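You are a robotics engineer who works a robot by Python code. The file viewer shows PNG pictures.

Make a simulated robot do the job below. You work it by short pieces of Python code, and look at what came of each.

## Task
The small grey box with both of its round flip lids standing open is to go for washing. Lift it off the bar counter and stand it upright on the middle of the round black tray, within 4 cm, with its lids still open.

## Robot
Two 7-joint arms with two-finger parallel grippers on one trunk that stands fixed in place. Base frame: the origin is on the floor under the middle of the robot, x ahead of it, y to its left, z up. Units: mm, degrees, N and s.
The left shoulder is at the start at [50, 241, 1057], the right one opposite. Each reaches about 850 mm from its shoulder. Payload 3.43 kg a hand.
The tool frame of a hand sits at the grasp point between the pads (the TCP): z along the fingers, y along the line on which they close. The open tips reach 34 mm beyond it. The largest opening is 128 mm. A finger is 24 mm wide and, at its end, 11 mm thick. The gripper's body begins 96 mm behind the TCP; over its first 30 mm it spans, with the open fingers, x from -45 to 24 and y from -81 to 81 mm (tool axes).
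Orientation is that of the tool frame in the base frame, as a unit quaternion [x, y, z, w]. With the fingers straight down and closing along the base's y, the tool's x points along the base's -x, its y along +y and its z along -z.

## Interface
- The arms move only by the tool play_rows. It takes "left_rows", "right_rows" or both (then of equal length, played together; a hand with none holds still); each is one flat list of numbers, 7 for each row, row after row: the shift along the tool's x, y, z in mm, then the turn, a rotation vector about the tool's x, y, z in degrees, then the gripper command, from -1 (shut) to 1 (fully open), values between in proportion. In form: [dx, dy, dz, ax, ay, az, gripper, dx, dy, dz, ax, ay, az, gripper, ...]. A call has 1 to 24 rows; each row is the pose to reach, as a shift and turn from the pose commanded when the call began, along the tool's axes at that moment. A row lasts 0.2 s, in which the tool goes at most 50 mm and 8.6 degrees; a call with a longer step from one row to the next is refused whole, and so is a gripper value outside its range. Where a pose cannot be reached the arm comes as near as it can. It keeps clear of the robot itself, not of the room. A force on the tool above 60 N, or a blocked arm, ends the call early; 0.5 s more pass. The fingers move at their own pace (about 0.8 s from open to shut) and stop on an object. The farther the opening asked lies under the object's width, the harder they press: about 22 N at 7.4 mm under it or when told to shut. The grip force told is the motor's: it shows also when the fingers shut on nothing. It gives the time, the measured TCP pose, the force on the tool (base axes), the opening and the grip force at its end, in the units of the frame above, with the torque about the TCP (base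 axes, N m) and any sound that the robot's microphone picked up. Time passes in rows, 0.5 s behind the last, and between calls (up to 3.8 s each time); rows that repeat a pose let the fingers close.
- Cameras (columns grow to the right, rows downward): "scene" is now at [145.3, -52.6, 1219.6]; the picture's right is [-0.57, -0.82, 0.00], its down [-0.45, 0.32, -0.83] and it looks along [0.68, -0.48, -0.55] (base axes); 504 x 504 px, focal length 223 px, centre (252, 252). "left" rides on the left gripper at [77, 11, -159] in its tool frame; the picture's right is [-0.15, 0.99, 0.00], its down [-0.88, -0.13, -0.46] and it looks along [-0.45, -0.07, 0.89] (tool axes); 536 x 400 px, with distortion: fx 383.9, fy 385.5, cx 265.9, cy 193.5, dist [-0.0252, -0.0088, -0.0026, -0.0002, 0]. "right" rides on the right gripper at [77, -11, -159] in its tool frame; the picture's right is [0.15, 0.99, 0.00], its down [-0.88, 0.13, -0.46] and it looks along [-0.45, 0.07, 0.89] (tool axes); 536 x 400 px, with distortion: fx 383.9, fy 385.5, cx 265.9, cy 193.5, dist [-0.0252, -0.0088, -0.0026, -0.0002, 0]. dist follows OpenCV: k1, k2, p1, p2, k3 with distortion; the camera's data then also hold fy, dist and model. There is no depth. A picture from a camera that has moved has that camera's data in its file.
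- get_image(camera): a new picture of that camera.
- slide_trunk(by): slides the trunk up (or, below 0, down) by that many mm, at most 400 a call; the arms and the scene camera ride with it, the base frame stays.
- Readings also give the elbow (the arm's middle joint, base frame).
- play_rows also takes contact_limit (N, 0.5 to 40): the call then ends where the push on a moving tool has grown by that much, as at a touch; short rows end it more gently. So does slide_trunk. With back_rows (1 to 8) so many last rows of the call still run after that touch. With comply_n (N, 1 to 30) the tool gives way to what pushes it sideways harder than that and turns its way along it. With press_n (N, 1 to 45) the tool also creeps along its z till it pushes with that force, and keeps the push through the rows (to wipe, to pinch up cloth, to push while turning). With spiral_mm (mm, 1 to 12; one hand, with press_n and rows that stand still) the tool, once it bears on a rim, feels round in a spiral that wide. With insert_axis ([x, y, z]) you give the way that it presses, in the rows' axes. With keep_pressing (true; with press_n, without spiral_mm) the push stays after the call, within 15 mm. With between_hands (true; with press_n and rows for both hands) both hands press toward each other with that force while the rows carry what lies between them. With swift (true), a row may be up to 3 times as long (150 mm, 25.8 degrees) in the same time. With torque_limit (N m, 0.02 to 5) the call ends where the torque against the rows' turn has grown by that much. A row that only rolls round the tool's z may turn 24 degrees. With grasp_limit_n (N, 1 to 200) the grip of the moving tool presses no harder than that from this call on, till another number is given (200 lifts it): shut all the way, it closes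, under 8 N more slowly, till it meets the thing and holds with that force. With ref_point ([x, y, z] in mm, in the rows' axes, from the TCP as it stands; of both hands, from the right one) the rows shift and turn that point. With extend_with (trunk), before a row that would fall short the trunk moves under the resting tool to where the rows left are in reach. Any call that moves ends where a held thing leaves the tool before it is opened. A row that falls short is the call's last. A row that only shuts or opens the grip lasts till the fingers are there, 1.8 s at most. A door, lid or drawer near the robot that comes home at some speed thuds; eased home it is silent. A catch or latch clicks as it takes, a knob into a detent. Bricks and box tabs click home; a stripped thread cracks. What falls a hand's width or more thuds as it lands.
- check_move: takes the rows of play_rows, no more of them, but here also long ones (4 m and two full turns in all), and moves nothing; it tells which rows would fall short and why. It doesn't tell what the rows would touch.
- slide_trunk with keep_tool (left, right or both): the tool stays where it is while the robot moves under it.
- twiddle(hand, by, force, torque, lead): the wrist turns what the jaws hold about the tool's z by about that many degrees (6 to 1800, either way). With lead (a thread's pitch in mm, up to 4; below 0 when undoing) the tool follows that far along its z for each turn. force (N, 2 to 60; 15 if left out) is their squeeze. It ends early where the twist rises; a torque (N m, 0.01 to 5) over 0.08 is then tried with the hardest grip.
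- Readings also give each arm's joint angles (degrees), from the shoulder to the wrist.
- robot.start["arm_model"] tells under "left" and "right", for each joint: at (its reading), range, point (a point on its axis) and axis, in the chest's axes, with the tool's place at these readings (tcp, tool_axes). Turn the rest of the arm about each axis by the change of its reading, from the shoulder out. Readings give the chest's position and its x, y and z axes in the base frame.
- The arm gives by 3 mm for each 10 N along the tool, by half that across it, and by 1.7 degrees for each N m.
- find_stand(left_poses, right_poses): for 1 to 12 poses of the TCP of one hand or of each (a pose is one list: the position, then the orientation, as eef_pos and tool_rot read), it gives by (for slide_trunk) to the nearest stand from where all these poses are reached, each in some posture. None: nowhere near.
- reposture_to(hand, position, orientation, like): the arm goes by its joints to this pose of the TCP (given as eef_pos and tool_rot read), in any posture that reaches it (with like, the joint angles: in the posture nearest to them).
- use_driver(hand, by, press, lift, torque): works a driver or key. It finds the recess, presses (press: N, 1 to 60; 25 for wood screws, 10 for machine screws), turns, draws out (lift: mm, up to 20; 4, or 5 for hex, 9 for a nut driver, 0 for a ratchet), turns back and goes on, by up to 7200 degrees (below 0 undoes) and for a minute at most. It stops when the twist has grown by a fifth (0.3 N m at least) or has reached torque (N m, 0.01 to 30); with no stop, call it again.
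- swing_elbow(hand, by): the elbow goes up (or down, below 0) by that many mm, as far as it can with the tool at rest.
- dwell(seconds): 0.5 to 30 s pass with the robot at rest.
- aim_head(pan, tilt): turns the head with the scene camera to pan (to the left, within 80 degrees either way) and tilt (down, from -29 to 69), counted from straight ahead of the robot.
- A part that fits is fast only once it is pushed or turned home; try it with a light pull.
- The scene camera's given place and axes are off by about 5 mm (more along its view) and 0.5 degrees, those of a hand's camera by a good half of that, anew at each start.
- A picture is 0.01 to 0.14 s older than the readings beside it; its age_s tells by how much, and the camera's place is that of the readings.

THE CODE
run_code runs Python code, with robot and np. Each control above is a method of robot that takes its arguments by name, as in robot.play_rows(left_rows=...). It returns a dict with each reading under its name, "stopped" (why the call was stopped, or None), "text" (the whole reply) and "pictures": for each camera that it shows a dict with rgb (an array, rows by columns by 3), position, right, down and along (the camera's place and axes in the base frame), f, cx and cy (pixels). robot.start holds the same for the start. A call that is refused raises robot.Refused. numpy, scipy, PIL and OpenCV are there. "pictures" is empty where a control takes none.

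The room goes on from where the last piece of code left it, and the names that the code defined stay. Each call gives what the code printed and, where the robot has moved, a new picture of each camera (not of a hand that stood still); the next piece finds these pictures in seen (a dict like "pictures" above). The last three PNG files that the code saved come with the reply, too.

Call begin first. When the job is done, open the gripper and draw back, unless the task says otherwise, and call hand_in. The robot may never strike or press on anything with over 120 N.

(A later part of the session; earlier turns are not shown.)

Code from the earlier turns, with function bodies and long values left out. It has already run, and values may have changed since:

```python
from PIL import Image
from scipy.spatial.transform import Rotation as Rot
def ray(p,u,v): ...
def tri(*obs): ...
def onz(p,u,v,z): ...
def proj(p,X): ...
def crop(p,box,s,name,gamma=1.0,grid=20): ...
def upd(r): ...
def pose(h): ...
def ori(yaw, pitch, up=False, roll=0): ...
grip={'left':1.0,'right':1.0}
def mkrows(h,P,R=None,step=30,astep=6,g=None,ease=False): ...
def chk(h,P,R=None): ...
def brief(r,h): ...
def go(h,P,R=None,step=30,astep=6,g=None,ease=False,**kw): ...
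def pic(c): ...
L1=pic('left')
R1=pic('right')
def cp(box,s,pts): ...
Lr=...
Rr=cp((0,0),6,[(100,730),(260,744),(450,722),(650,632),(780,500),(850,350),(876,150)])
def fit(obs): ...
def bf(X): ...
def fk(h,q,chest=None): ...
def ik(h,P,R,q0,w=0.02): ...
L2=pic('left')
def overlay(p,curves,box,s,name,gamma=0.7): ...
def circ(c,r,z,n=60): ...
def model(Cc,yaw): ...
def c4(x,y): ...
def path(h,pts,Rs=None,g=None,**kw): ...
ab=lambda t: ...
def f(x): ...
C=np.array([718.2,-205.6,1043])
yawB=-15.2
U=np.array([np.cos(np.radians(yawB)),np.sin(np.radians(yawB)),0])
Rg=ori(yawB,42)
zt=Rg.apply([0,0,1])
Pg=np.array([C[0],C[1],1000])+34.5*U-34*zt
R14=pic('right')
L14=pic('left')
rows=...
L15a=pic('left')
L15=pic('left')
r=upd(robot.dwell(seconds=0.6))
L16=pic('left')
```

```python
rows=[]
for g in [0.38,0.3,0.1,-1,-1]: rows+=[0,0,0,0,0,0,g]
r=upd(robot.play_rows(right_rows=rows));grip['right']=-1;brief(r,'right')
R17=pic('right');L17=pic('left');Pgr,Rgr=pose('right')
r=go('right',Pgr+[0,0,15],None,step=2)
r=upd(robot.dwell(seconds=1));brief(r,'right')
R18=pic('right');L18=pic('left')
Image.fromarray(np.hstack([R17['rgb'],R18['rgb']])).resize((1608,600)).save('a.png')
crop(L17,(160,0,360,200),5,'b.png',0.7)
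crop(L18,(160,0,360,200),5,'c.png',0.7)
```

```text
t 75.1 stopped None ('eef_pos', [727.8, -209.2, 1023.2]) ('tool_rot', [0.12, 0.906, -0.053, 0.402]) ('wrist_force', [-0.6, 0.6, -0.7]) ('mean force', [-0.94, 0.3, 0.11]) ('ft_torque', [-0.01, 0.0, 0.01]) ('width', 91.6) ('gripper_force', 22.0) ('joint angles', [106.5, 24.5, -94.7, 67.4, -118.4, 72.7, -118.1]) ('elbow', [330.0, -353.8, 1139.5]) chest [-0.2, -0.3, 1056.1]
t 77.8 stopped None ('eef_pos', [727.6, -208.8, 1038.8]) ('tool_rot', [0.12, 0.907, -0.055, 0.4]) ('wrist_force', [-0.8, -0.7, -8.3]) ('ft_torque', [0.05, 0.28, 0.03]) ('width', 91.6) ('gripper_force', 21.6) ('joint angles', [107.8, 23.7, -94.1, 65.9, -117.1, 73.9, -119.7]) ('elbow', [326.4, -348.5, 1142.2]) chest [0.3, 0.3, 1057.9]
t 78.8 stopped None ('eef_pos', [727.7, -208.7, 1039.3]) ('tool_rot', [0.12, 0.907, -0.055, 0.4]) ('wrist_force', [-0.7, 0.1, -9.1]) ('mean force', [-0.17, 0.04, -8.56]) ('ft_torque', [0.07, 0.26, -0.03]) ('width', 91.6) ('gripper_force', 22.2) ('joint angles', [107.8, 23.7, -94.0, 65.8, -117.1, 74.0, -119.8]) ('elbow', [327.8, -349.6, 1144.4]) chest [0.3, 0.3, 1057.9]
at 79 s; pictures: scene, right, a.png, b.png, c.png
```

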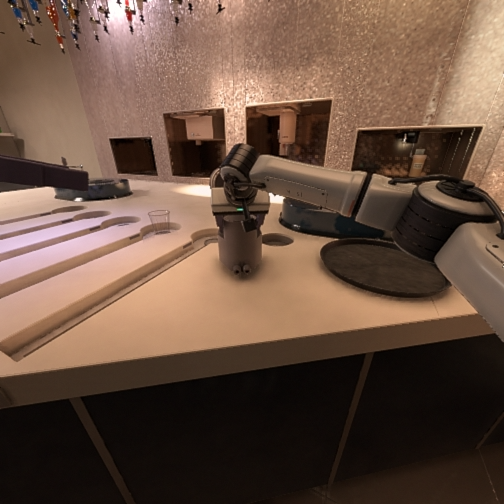

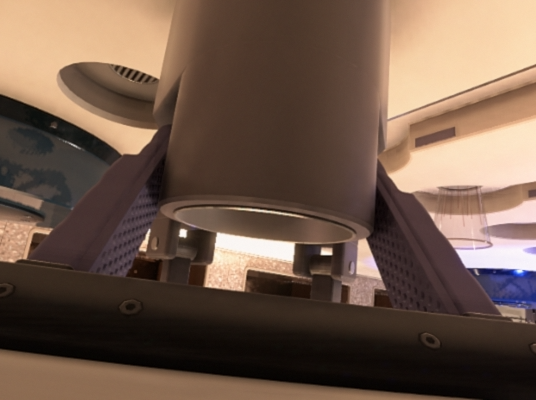

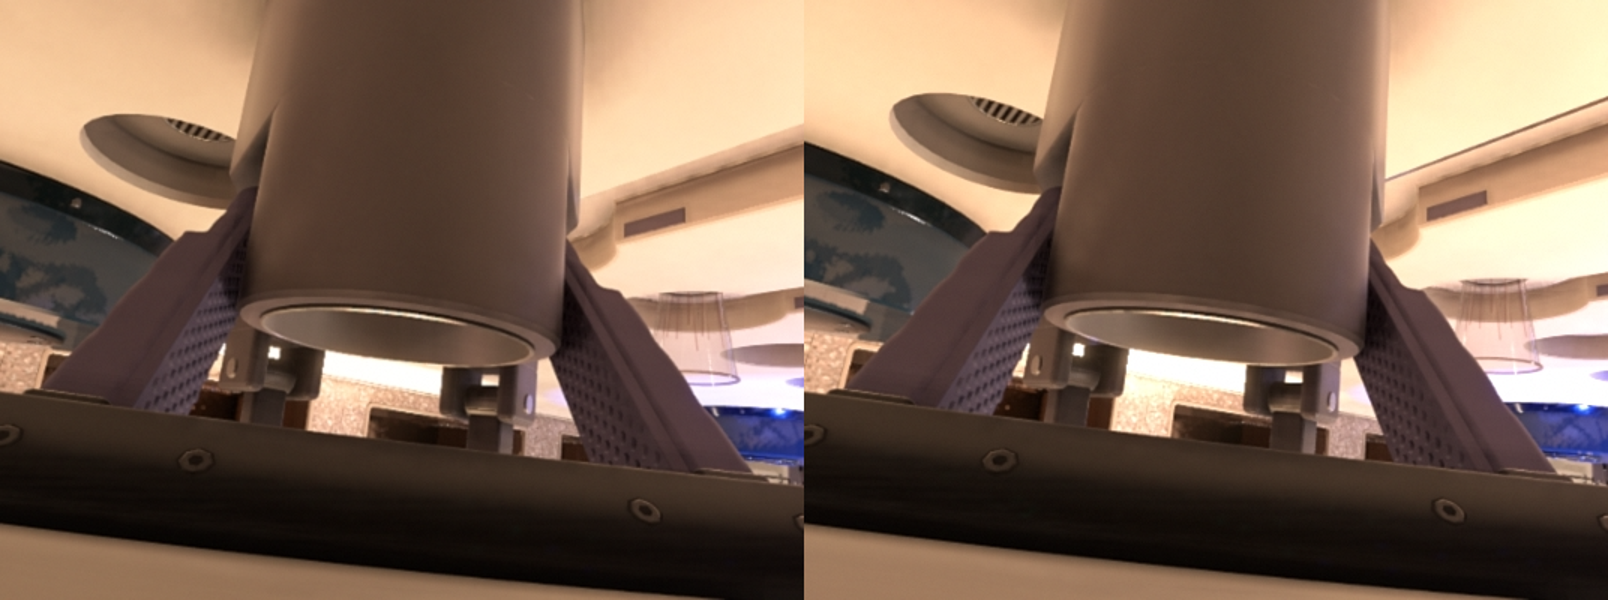

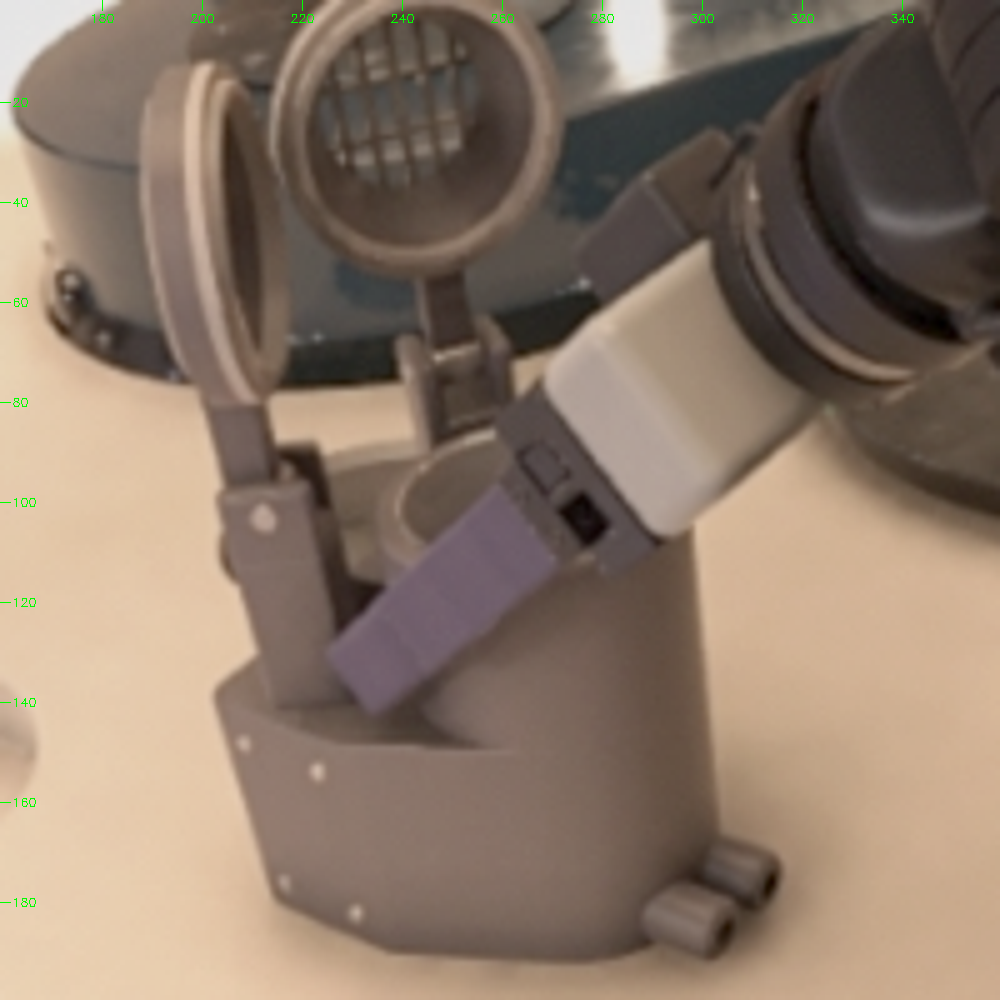

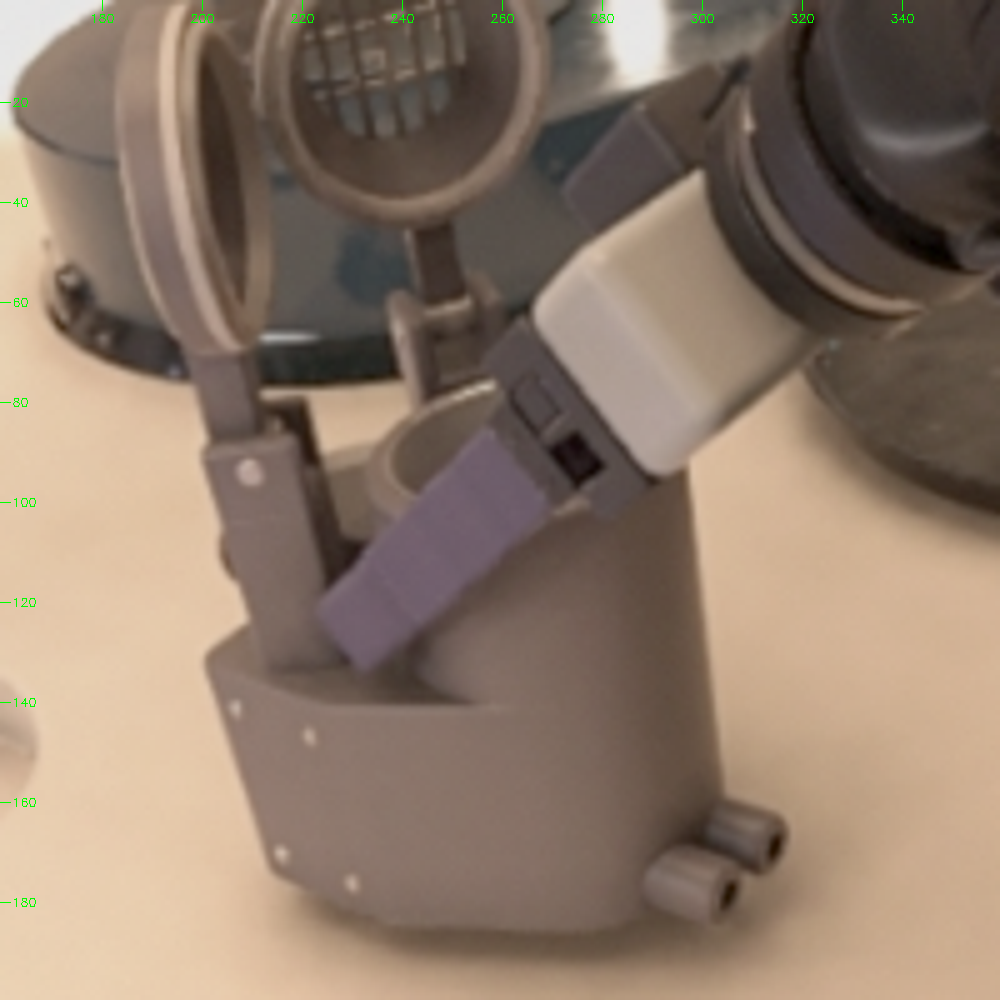

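```python
print('teal base',[onz(L2,u,v,900) for u,v in [(180,73),(215,77),(260,72),(310,57),(360,36)]])
T=np.array([587.5,-599.3,0]);yawP=-25
Up=np.array([np.cos(np.radians(yawP)),np.sin(np.radians(yawP)),0])
Rp=Rot.from_euler('z',yawP-yawB,degrees=True)*Rgr
Pp=T-12*Up+[0,0,Pgr[2]+55]
r=go('right',Pgr+[0,0,55],None,step=5,ease=True)
print(chk('right',[640,-290,Pp[2]]),chk('right',Pp,Rp))
r=go('right',[640,-290,Pp[2]],None,step=7,ease=True)
R19=pic('right');L19=pic('left')
```

```text
teal base [array([1133.8, -540.3,  900. ]), array([1020.4, -529.7,  900. ]), array([ 911.7, -567.7,  900. ]), array([ 811.8, -660.3,  900. ]), array([ 715.4, -797.3,  900. ])]
t 80.7 stopped None ('eef_pos', [729.4, -210.0, 1077.7]) ('tool_rot', [0.12, 0.907, -0.055, 0.4]) ('wrist_force', [-0.9, 0.9, -8.3]) ('ft_torque', [0.11, 0.28, 0.0]) ('width', 91.6) ('gripper_force', 21.9) ('joint angles', [110.8, 21.6, -92.5, 60.8, -114.5, 76.0, -124.3]) ('elbow', [326.6, -335.8, 1163.1]) chest [0.3, 0.3, 1057.9]
every row is in reach every row is in reach
t 84.8 stopped None ('eef_pos', [637.4, -288.9, 1076.5]) ('tool_rot', [0.12, 0.907, -0.054, 0.401]) ('wrist_force', [-0.2, 0.6, -8.8]) ('ft_torque', [0.02, 0.26, -0.04]) ('width', 91.6) ('gripper_force', 21.5) ('joint angles', [114.4, 44.9, -91.7, 91.0, -114.1, 81.7, -119.3]) ('elbow', [262.8, -445.8, 1152.9]) chest [0.2, 0.2, 1057.9]
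at 85 s; pictures: scene, right
```

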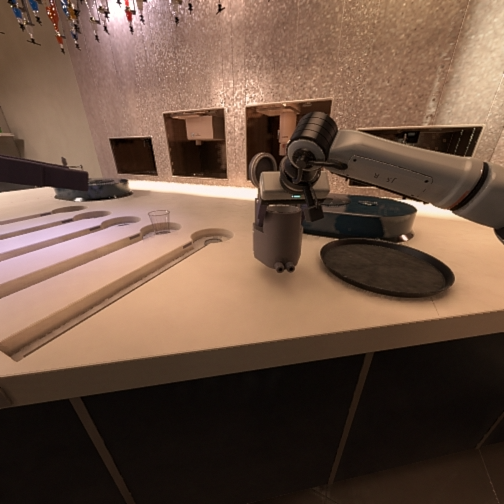

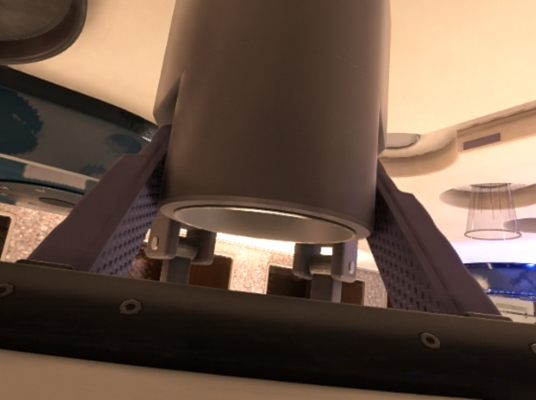

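```python
r=go('right',Pp,Rp,step=14,ease=True)
r=upd(robot.aim_head(pan=-45,tilt=28))
R20=pic('right');L20=pic('left');S20=pic('scene')
tr=[(circ(T,173.5,920),(0,255,0)),(np.array([[T[0],T[1],902]]),(255,0,0))]
overlay(L20,tr,(300,0,536,130),5,'a.png')
overlay(R20,tr,(0,0,536,280),2,'b.png')
overlay(S20,tr,(190,130,370,310),5,'c.png')
```

```text
t 90.5 stopped None ('eef_pos', [578.0, -594.5, 1079.1]) ('tool_rot', [0.197, 0.893, -0.087, 0.396]) ('wrist_force', [0.4, -0.6, -8.7]) ('ft_torque', [0.11, 0.23, -0.01]) ('width', 91.6) ('gripper_force', 22.2) ('joint angles', [116.0, 72.7, -89.6, 78.7, -110.8, 74.3, -150.9]) ('elbow', [147.9, -529.6, 1106.5]) chest [0.2, -0.1, 1058.1]
at 92 s; pictures: scene, right, a.png, b.png, c.png
```

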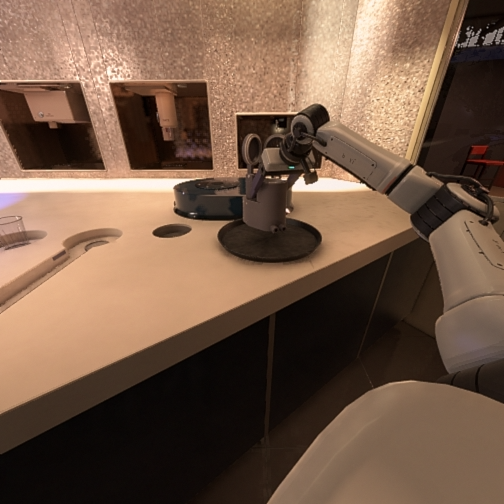

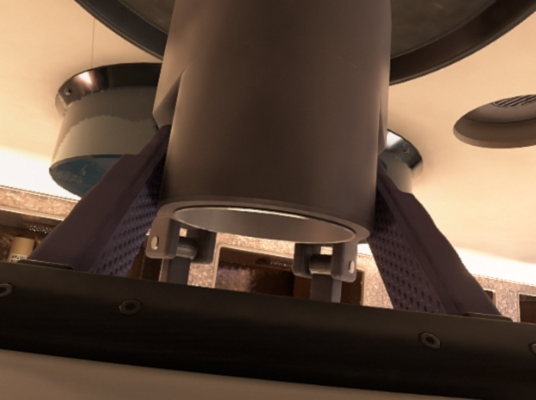

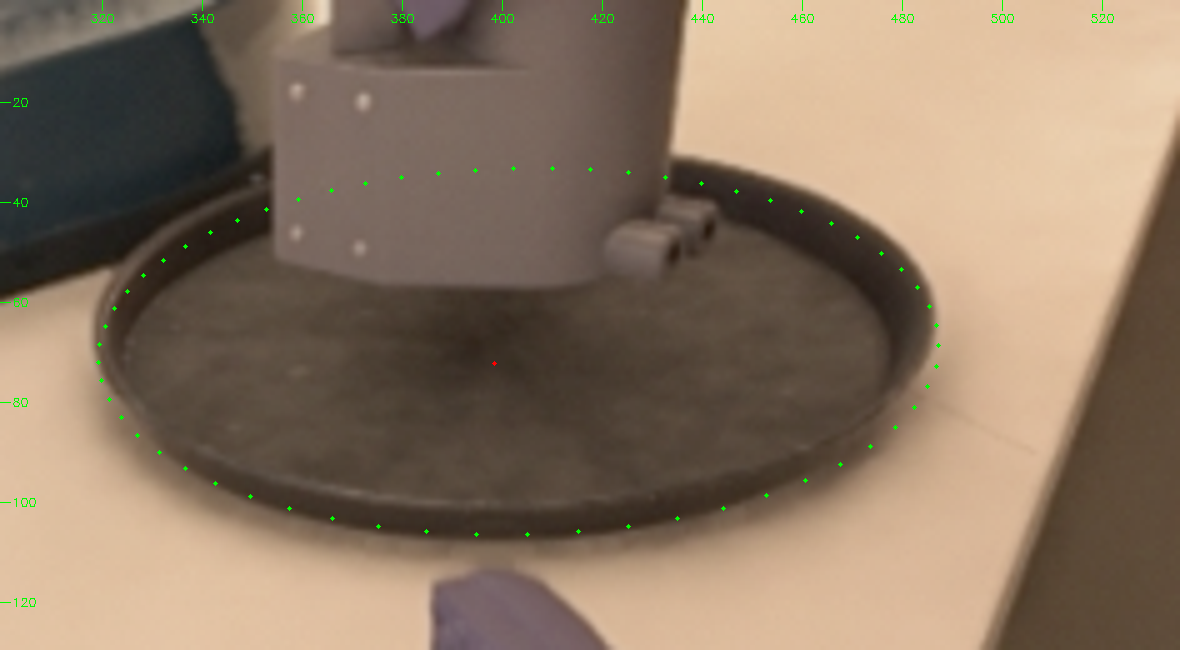

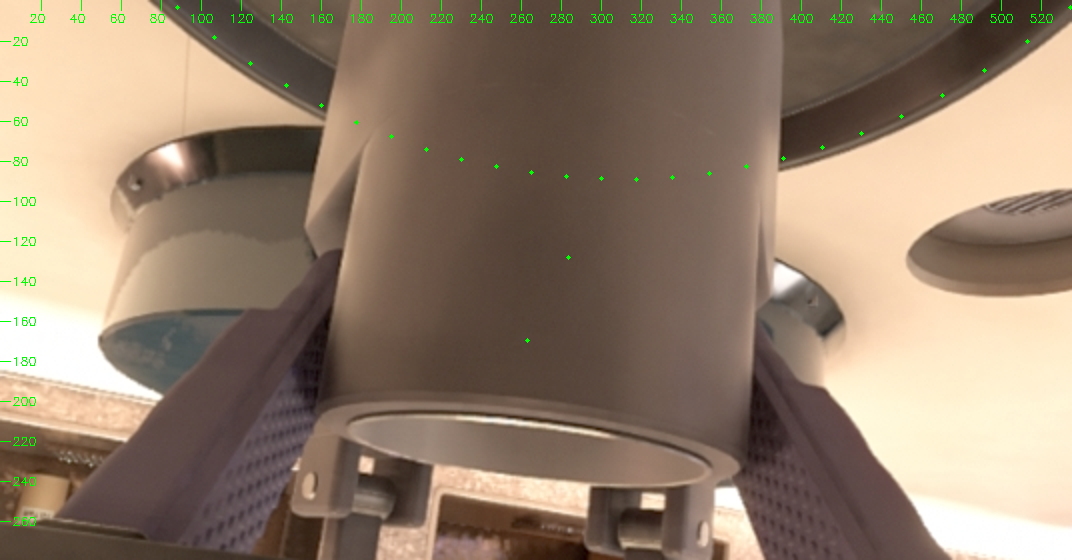

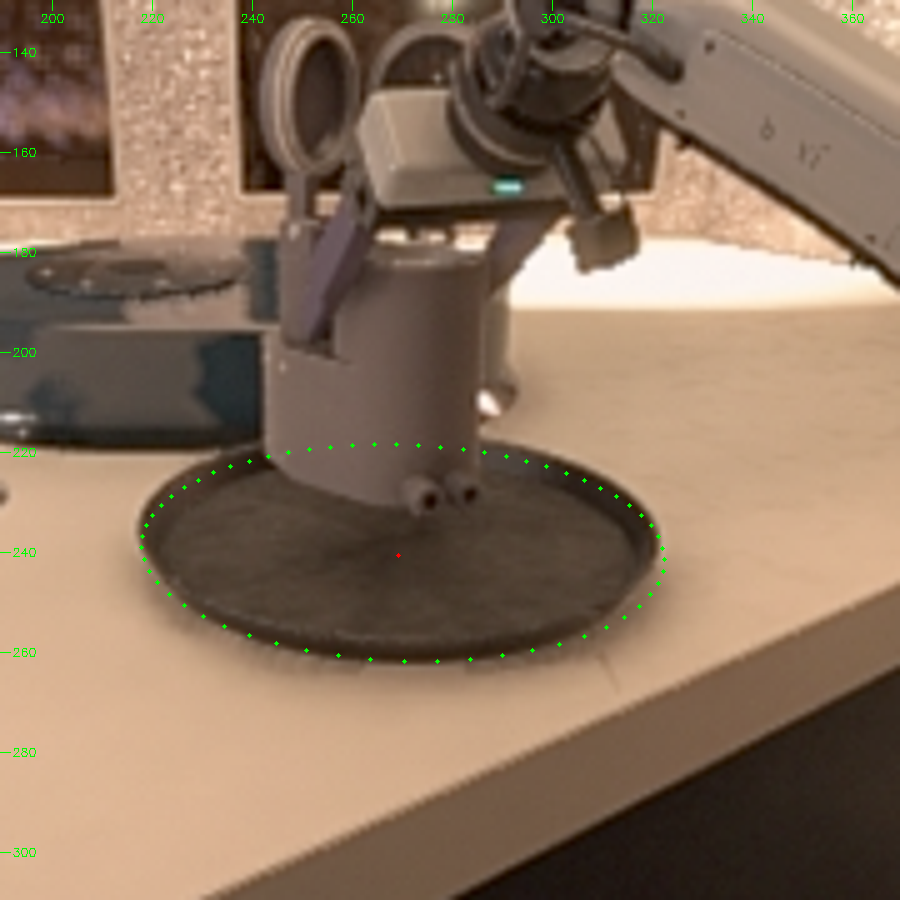

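```python
L20r=cp((300,0),5,[(94,320),(130,252),(200,205),(700,161),(800,190),(900,250),(937,320),(880,415),(700,483),(500,503),(300,480),(160,425)])
R20r=cp((0,0),2,[(170,3),(250,70),(320,113),(790,168),(900,128),(1000,70),(1065,15)])
S20r=cp((190,130),5,[(138,530),(170,485),(250,450),(520,444),(620,480),(662,540),(600,605),(400,640),(220,610)])
for obs in ([(L20,L20r),(R20,R20r)],[(L20,L20r),(R20,R20r),(S20,S20r),(R1,Rr)],[(L20,L20r),(R20,R20r),(S20,S20r),(R1,Rr),(L1,Lr)],[(R20,R20r),(R1,Rr)]):
    print(fit(obs))
# the box in the left picture, to cancel that camera's own error
print(tri((L20,*cp((300,0),5,[(671,250)])[0]),(S20,*cp((190,130),5,[(429,499)])[0])))
P,Rn=pose('right');Cn=P-6.5*Up
noz=Cn-63*Up+13*np.array([-Up[1],Up[0],0]);noz[2]=P[2]-110;print(noz,proj(L20,noz),proj(S20,noz),cp((300,0),5,[(671,250)]),cp((190,130),5,[(429,499)]))
```

```text
(array([ 589.1, -600.6,  929.8,  170.1]), array([ 4.7,  9.7, 12.5,  3.8,  1.8,  1. ,  2.2,  3.5,  0.5, -0.8, -1.4,
        0.4, -8.7, -7.6, -7.2, -3.5, -3. , -3.2, -4.7]))
(array([ 587.8, -600.1,  930.6,  170.7]), array([ 5.1,  9.7, 12. ,  1.5, -0.6, -1.4,  0.1,  2.1, -0.2, -0.9, -1. ,
        0.9, -9.5, -8.3, -7.8, -4.1, -3.8, -4.3, -5.9,  5. ,  1.3, -1. ,
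        7.7,  7.1, -0.2, -4.3, -0.9,  4.6, -5.3, -3.9, -2.7, -0.9,  1.6,
        3.5,  4.7]))
(array([ 585.9, -596. ,  930.2,  170.5]), array([  6.6,  13.1,  16.7,   5.6,   2.1,  -0.9,  -1.5,  -1.6,  -5. ,
        -5.6,  -4.6,  -0.8,  -4.7,  -3.1,  -2.5,  -2.8,  -4. ,  -5.6,
        -7.9,   3.3,   2. ,   2.5,  13.3,  11. ,   0.7,  -6.7,  -5.6,
         0.1,  -4.6,  -4.3,  -4.3,  -3.7,  -2.1,  -0.6,   0.4,  -9.7,
        -7.2,  -2.5,  -3.4,  -3.3,   1.9,   8.6,  12.5, -10.1, -14.5,
        11.8,  10.6,  10.7]))
(array([ 586.1, -597.5,  927.1,  170. ]), array([-2. ,  0.2,  1.3,  2.7,  1.4, -0.6, -3.2, -0.5, -0.4, -0.8, -0.9,
        0.1,  1.1,  1.6]))
(array([ 519.7, -544.7,  979.2]), [0.2, 0.2])
[ 520.4056462  -553.44602958  969.2       ] [[432.97171654  52.70958595]] [[276.86520182 231.51286508]] [(433.7, 49.5)] [(275.3, 229.3)]
at 92 s; pictures: none, as the robot has not moved
```

```python
Pd=np.array([576.5,-594.0,1048])
r=go('right',Pd,None,step=5,ease=True,contact_limit=5)
r=go('right',[Pd[0],Pd[1],1020],None,step=1.25,contact_limit=7)
r=upd(robot.dwell(seconds=1));brief(r,'right')
L21=pic('left');S21=pic('scene')
crop(L21,(300,0,536,130),5,'a.png',0.7)
crop(S21,(190,130,370,310),5,'c.png',0.7)
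```

```text
t 93.8 stopped None ('eef_pos', [576.7, -595.2, 1048.7]) ('tool_rot', [0.197, 0.893, -0.087, 0.396]) ('wrist_force', [0.6, 0.0, -8.9]) ('ft_torque', [0.12, 0.26, 0.01]) ('width', 91.6) ('gripper_force', 21.3) ('joint angles', [112.8, 75.6, -90.5, 82.4, -111.8, 70.8, -148.4]) ('elbow', [139.3, -536.6, 1093.9]) chest [0.2, -0.1, 1058.1]
t 98.3 stopped stopped in row 20 (right hand): the force on the tool changed by as much as was asked; the commanded pose now lies on the row's line, as far along as the tool got ('eef_pos', [574.3, -592.6, 1028.8]) ('tool_rot', [0.197, 0.889, -0.089, 0.404]) ('wrist_force', [-0.9, 0.6, -3.8]) ('ft_torque', [-0.01, 0.02, 0.03]) ('width', 91.6) ('gripper_force', 21.6) ('joint angles', [110.3, 77.7, -91.1, 85.9, -113.7, 67.8, -145.5]) ('elbow', [131.4, -541.9, 1084.7]) chest [-0.2, -0.2, 1056.0]
t 99.3 stopped None ('eef_pos', [577.5, -592.8, 1030.3]) ('tool_rot', [0.197, 0.89, -0.089, 0.401]) ('wrist_force', [0.3, 0.2, -4.3]) ('mean force', [-0.32, 0.4, -4.44]) ('ft_torque', [-0.06, 0.0, 0.05]) ('width', 91.6) ('gripper_force', 22.0) ('joint angles', [110.4, 77.3, -91.0, 85.1, -113.2, 68.2, -146.2]) ('elbow', [133.7, -540.3, 1086.3]) chest [-0.1, -0.2, 1056.0]
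at 99 s; pictures: scene, right, a.png, c.png
```

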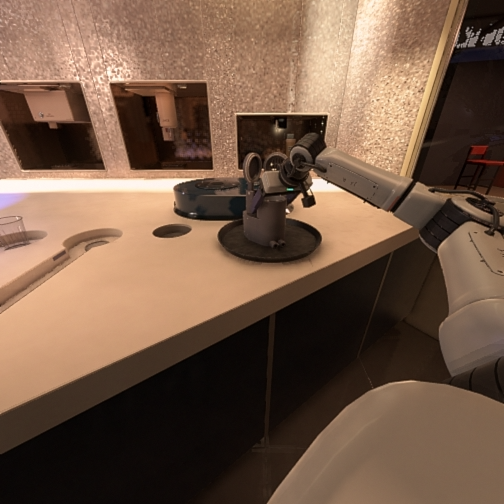

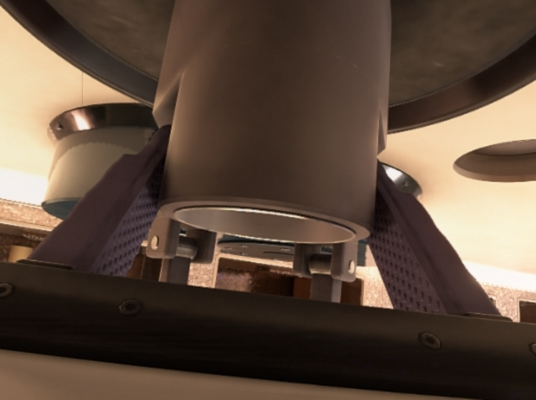

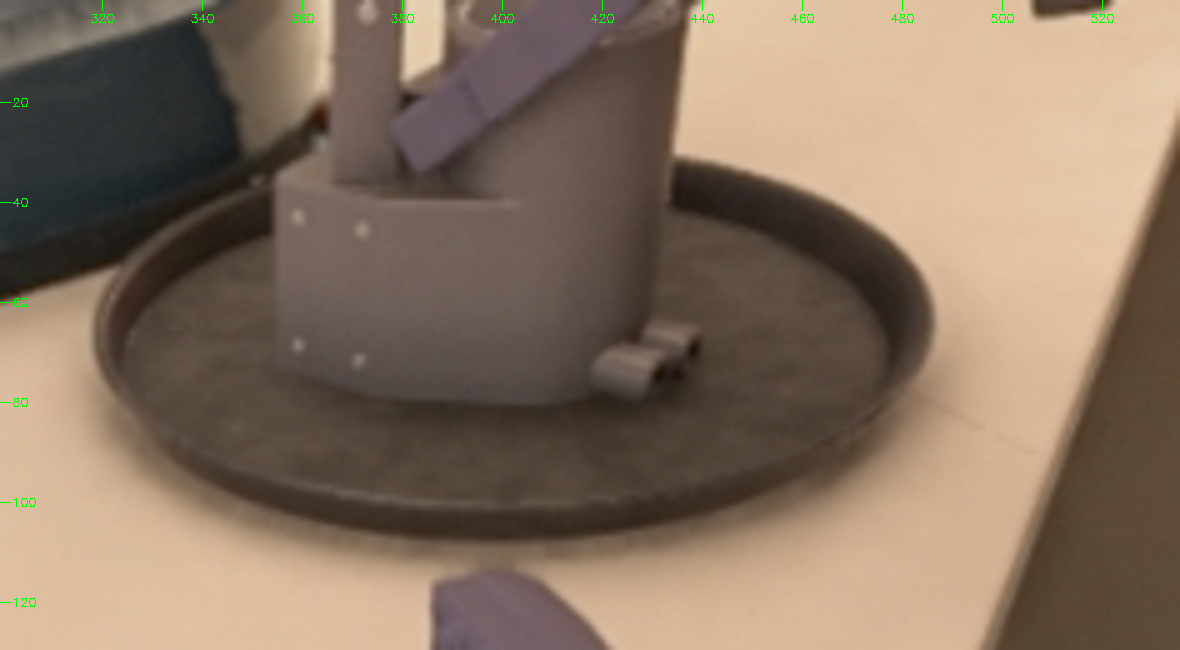

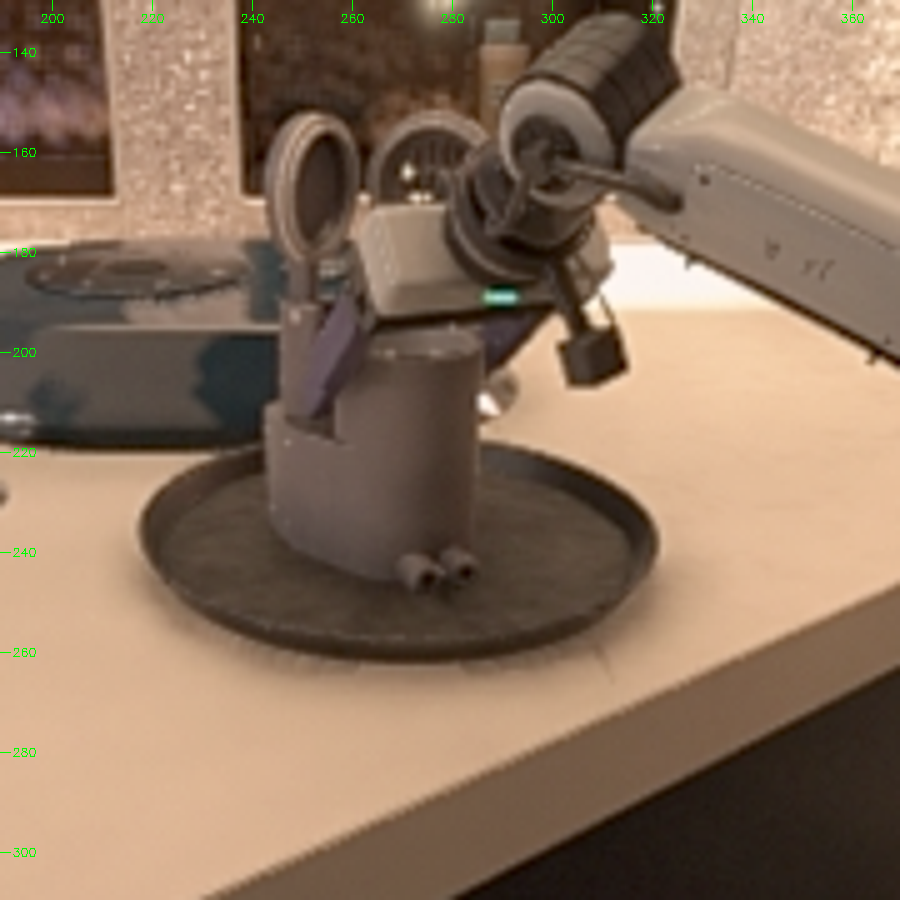

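```python
P=pose('right')[0]
r=go('right',P-[0,0,2],None,step=0.5,contact_limit=8)
r=upd(robot.dwell(seconds=0.6));brief(r,'right')
rows=[]
for g in [0.33,0.37,0.41,0.45,0.5,0.6,0.8,1,1]: rows+=[0,0,0,0,0,0,g]
r=upd(robot.play_rows(right_rows=rows));grip['right']=1;brief(r,'right')
```

```text
t 100.3 stopped None ('eef_pos', [575.2, -591.4, 1029.8]) ('tool_rot', [0.197, 0.89, -0.089, 0.402]) ('wrist_force', [-0.7, -1.1, -4.7]) ('ft_torque', [-0.06, -0.1, -0.01]) ('width', 91.6) ('gripper_force', 22.2) ('joint angles', [110.3, 77.5, -91.0, 85.6, -113.6, 67.9, -145.8]) ('elbow', [129.6, -540.2, 1084.3]) chest [-0.2, -0.2, 1056.0]
t 100.9 stopped None ('eef_pos', [575.2, -591.3, 1029.8]) ('tool_rot', [0.197, 0.89, -0.089, 0.402]) ('wrist_force', [-0.6, 0.2, -2.6]) ('mean force', [-0.25, -0.34, -3.4]) ('ft_torque', [-0.04, -0.09, -0.01]) ('width', 91.6) ('gripper_force', 21.8) ('joint angles', [110.3, 77.5, -91.0, 85.6, -113.6, 67.9, -145.8]) ('elbow', [129.6, -540.2, 1084.3]) chest [-0.2, -0.2, 1056.0]
t 104.9 stopped None ('eef_pos', [574.4, -593.0, 1028.4]) ('tool_rot', [0.197, 0.891, -0.087, 0.4]) ('wrist_force', [0.2, 0.8, 0.0]) ('mean force', [-0.13, -0.09, -1.27]) ('ft_torque', [0.01, 0.04, -0.03]) ('width', 128.3) ('gripper_force', 0.2) ('joint angles', [110.1, 77.3, -90.9, 85.1, -113.1, 68.0, -146.1]) ('elbow', [131.4, -540.1, 1087.7]) chest [-0.4, 0.1, 1056.0]
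at 105 s; pictures: scene, right
```

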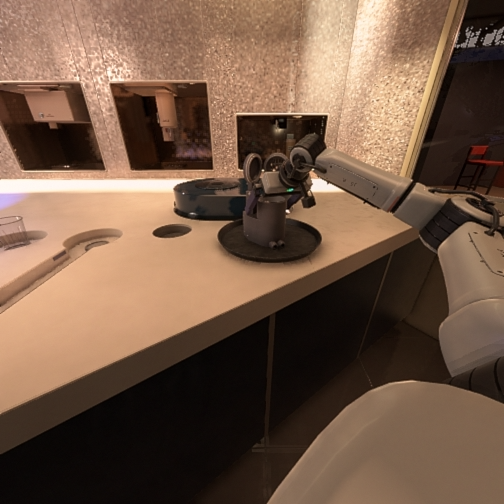

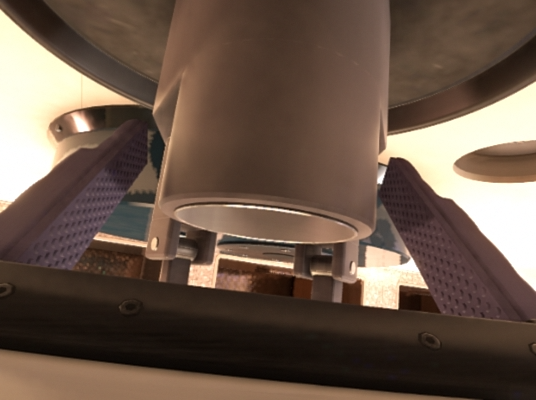

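```python
P=pose('right')[0]
Pb=P-110*Up+[0,0,45];print(chk('right',Pb))
r=go('right',Pb,None,step=8,contact_limit=5)
Pb2=Pb-70*Up+[0,-20,40];print(chk('right',Pb2,ori(-15,55)))
r=go('right',Pb2,ori(-15,55),step=12,astep=3)
r=upd(robot.dwell(seconds=2))
R22=pic('right');L22=pic('left');S22=pic('scene')
crop(L22,(300,0,536,130),5,'a.png',0.7)
crop(R22,(0,0,536,280),2.4,'b.png',0.7)
crop(S22,(190,130,370,310),5,'c.png',0.7)
```

```text
every row is in reach
t 110.0 stopped None ('eef_pos', [476.8, -546.2, 1070.3]) ('tool_rot', [0.198, 0.89, -0.088, 0.401]) ('wrist_force', [1.0, -0.2, -0.9]) ('ft_torque', [0.02, 0.01, 0.01]) ('width', 128.3) ('gripper_force', 0.1) ('joint angles', [115.7, 88.7, -83.0, 107.7, -111.7, 84.4, -140.7]) ('elbow', [73.6, -551.8, 1073.0]) chest [-0.5, 0.1, 1056.0]
every row is in reach
t 111.8 stopped None ('eef_pos', [411.2, -536.9, 1114.8]) ('tool_rot', [0.122, 0.946, -0.039, 0.296]) ('wrist_force', [0.5, 0.4, 0.5]) ('ft_torque', [-0.02, -0.02, 0.01]) ('width', 128.3) ('gripper_force', 0.1) ('joint angles', [122.5, 85.3, -74.0, 98.1, -96.6, 106.2, -157.1]) ('elbow', [85.7, -550.5, 1087.6]) chest [-0.4, 0.1, 1056.0]
at 114 s; pictures: scene, right, a.png, b.png, c.png
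```

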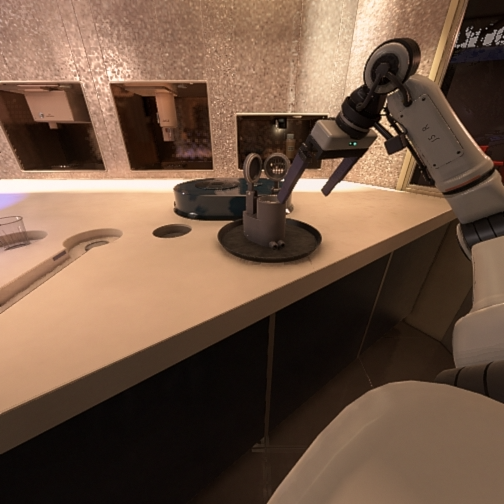

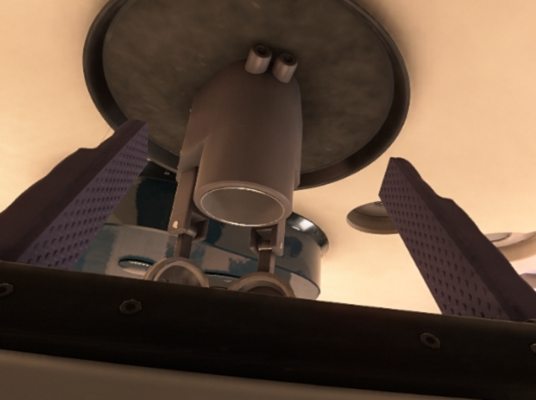

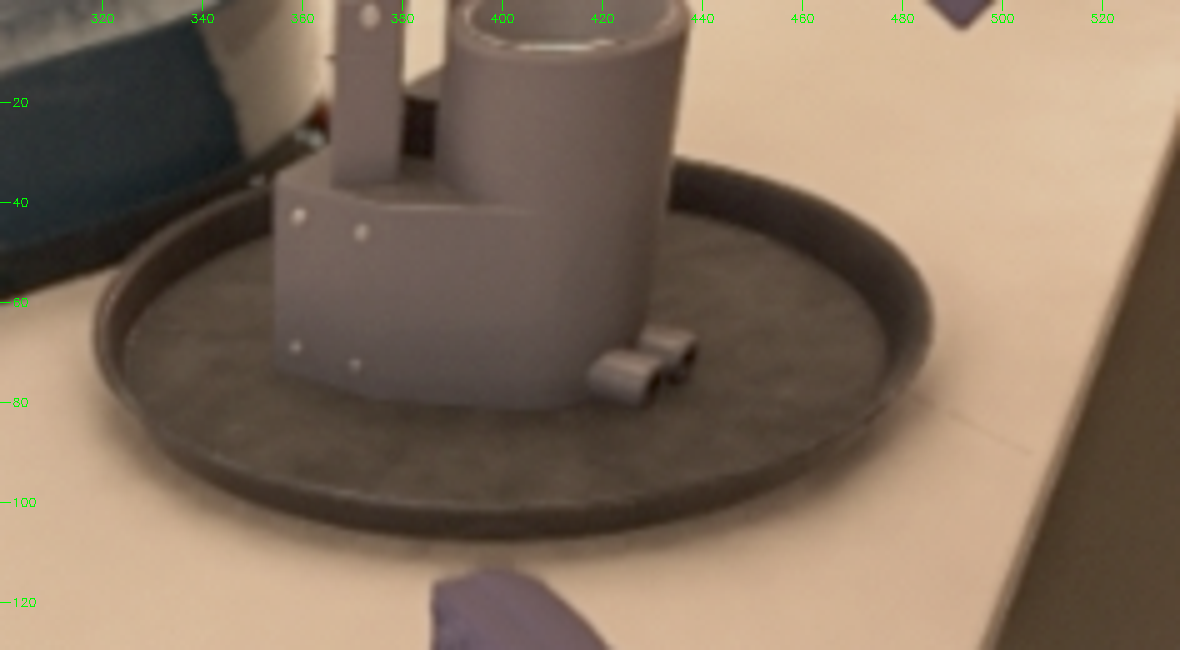

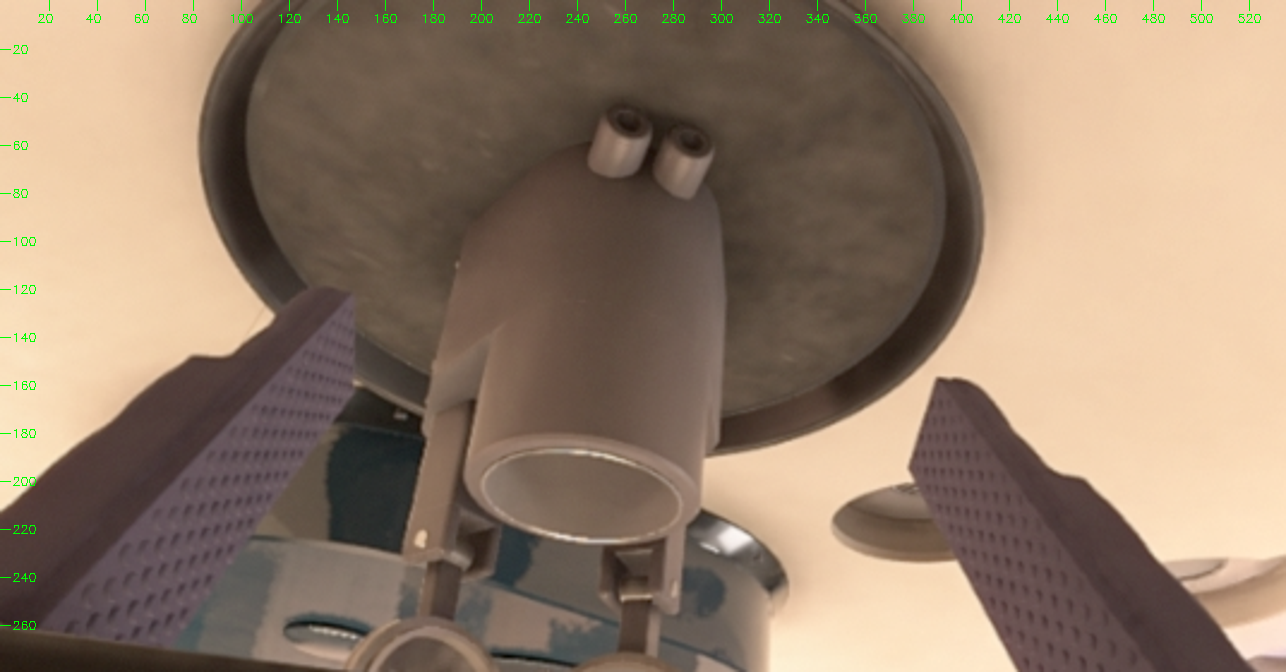

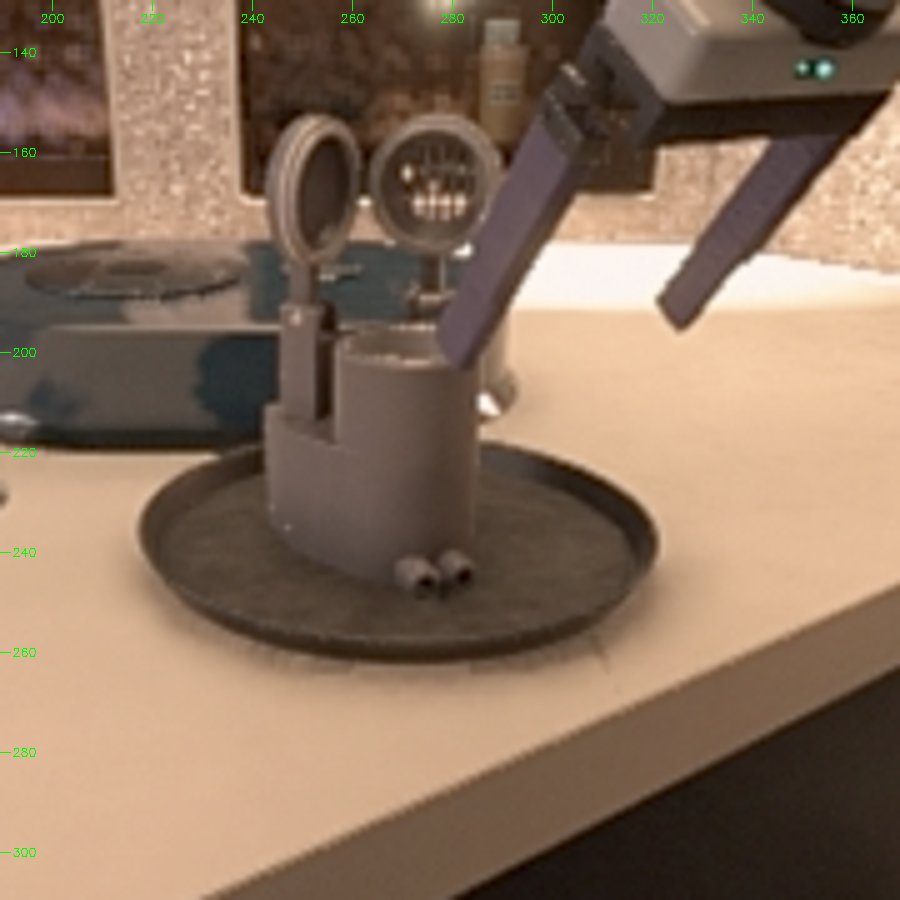

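```python
rim=cp((0,0),2.4,[(260,3),(210,85),(199,150),(220,235),(270,310),(750,447),(870,400),(955,315),(984,215),(960,105),(890,15)])
print(fit([(R22,rim),(R1,Rr),(R20,R20r)]))
tc=fit([(R22,rim),(R1,Rr),(R20,R20r)])[0]
cc=onz(R22,*cp((0,0),2.4,[(581,496)])[0],1049)
nz=[onz(R22,u,v,917) for u,v in cp((0,0),2.4,[(628,122),(691,141)])]
u_=cc[:2]-np.mean(nz,0)[:2];u_/=np.linalg.norm(u_)
print('cup axis',cc,nz,u_)
for name,k in (('cup axis',0),('body middle',20),('centre of mass',38)):
    print(name,np.linalg.norm(cc[:2]+k*u_-tc[:2]).round(1))
```

```text
(array([ 587. , -600. ,  923.6,  173.5]), array([-0.3, -0.3,  0.5,  0.8,  1.9, -1.1, -1.7, -2.1, -0.9,  1.6,  2.8,
       -0.3, -0.2, -0.8, -1.2, -0.7, -0.1, -0.2, -3.9, -1.1,  0.5,  4.5,
        3.2,  1.1, -1.7]))
cup axis [ 564.7 -586.2 1049. ] [array([ 504.8, -571.3,  917. ]), array([ 515.7, -547.7,  917. ])] [ 0.89786321 -0.44027452]
cup axis 26.2
body middle 6.6
centre of mass 12.2
at 114 s; pictures: none, as the robot has not moved
```

Request:
hand_in()

```text
Handed in.
```

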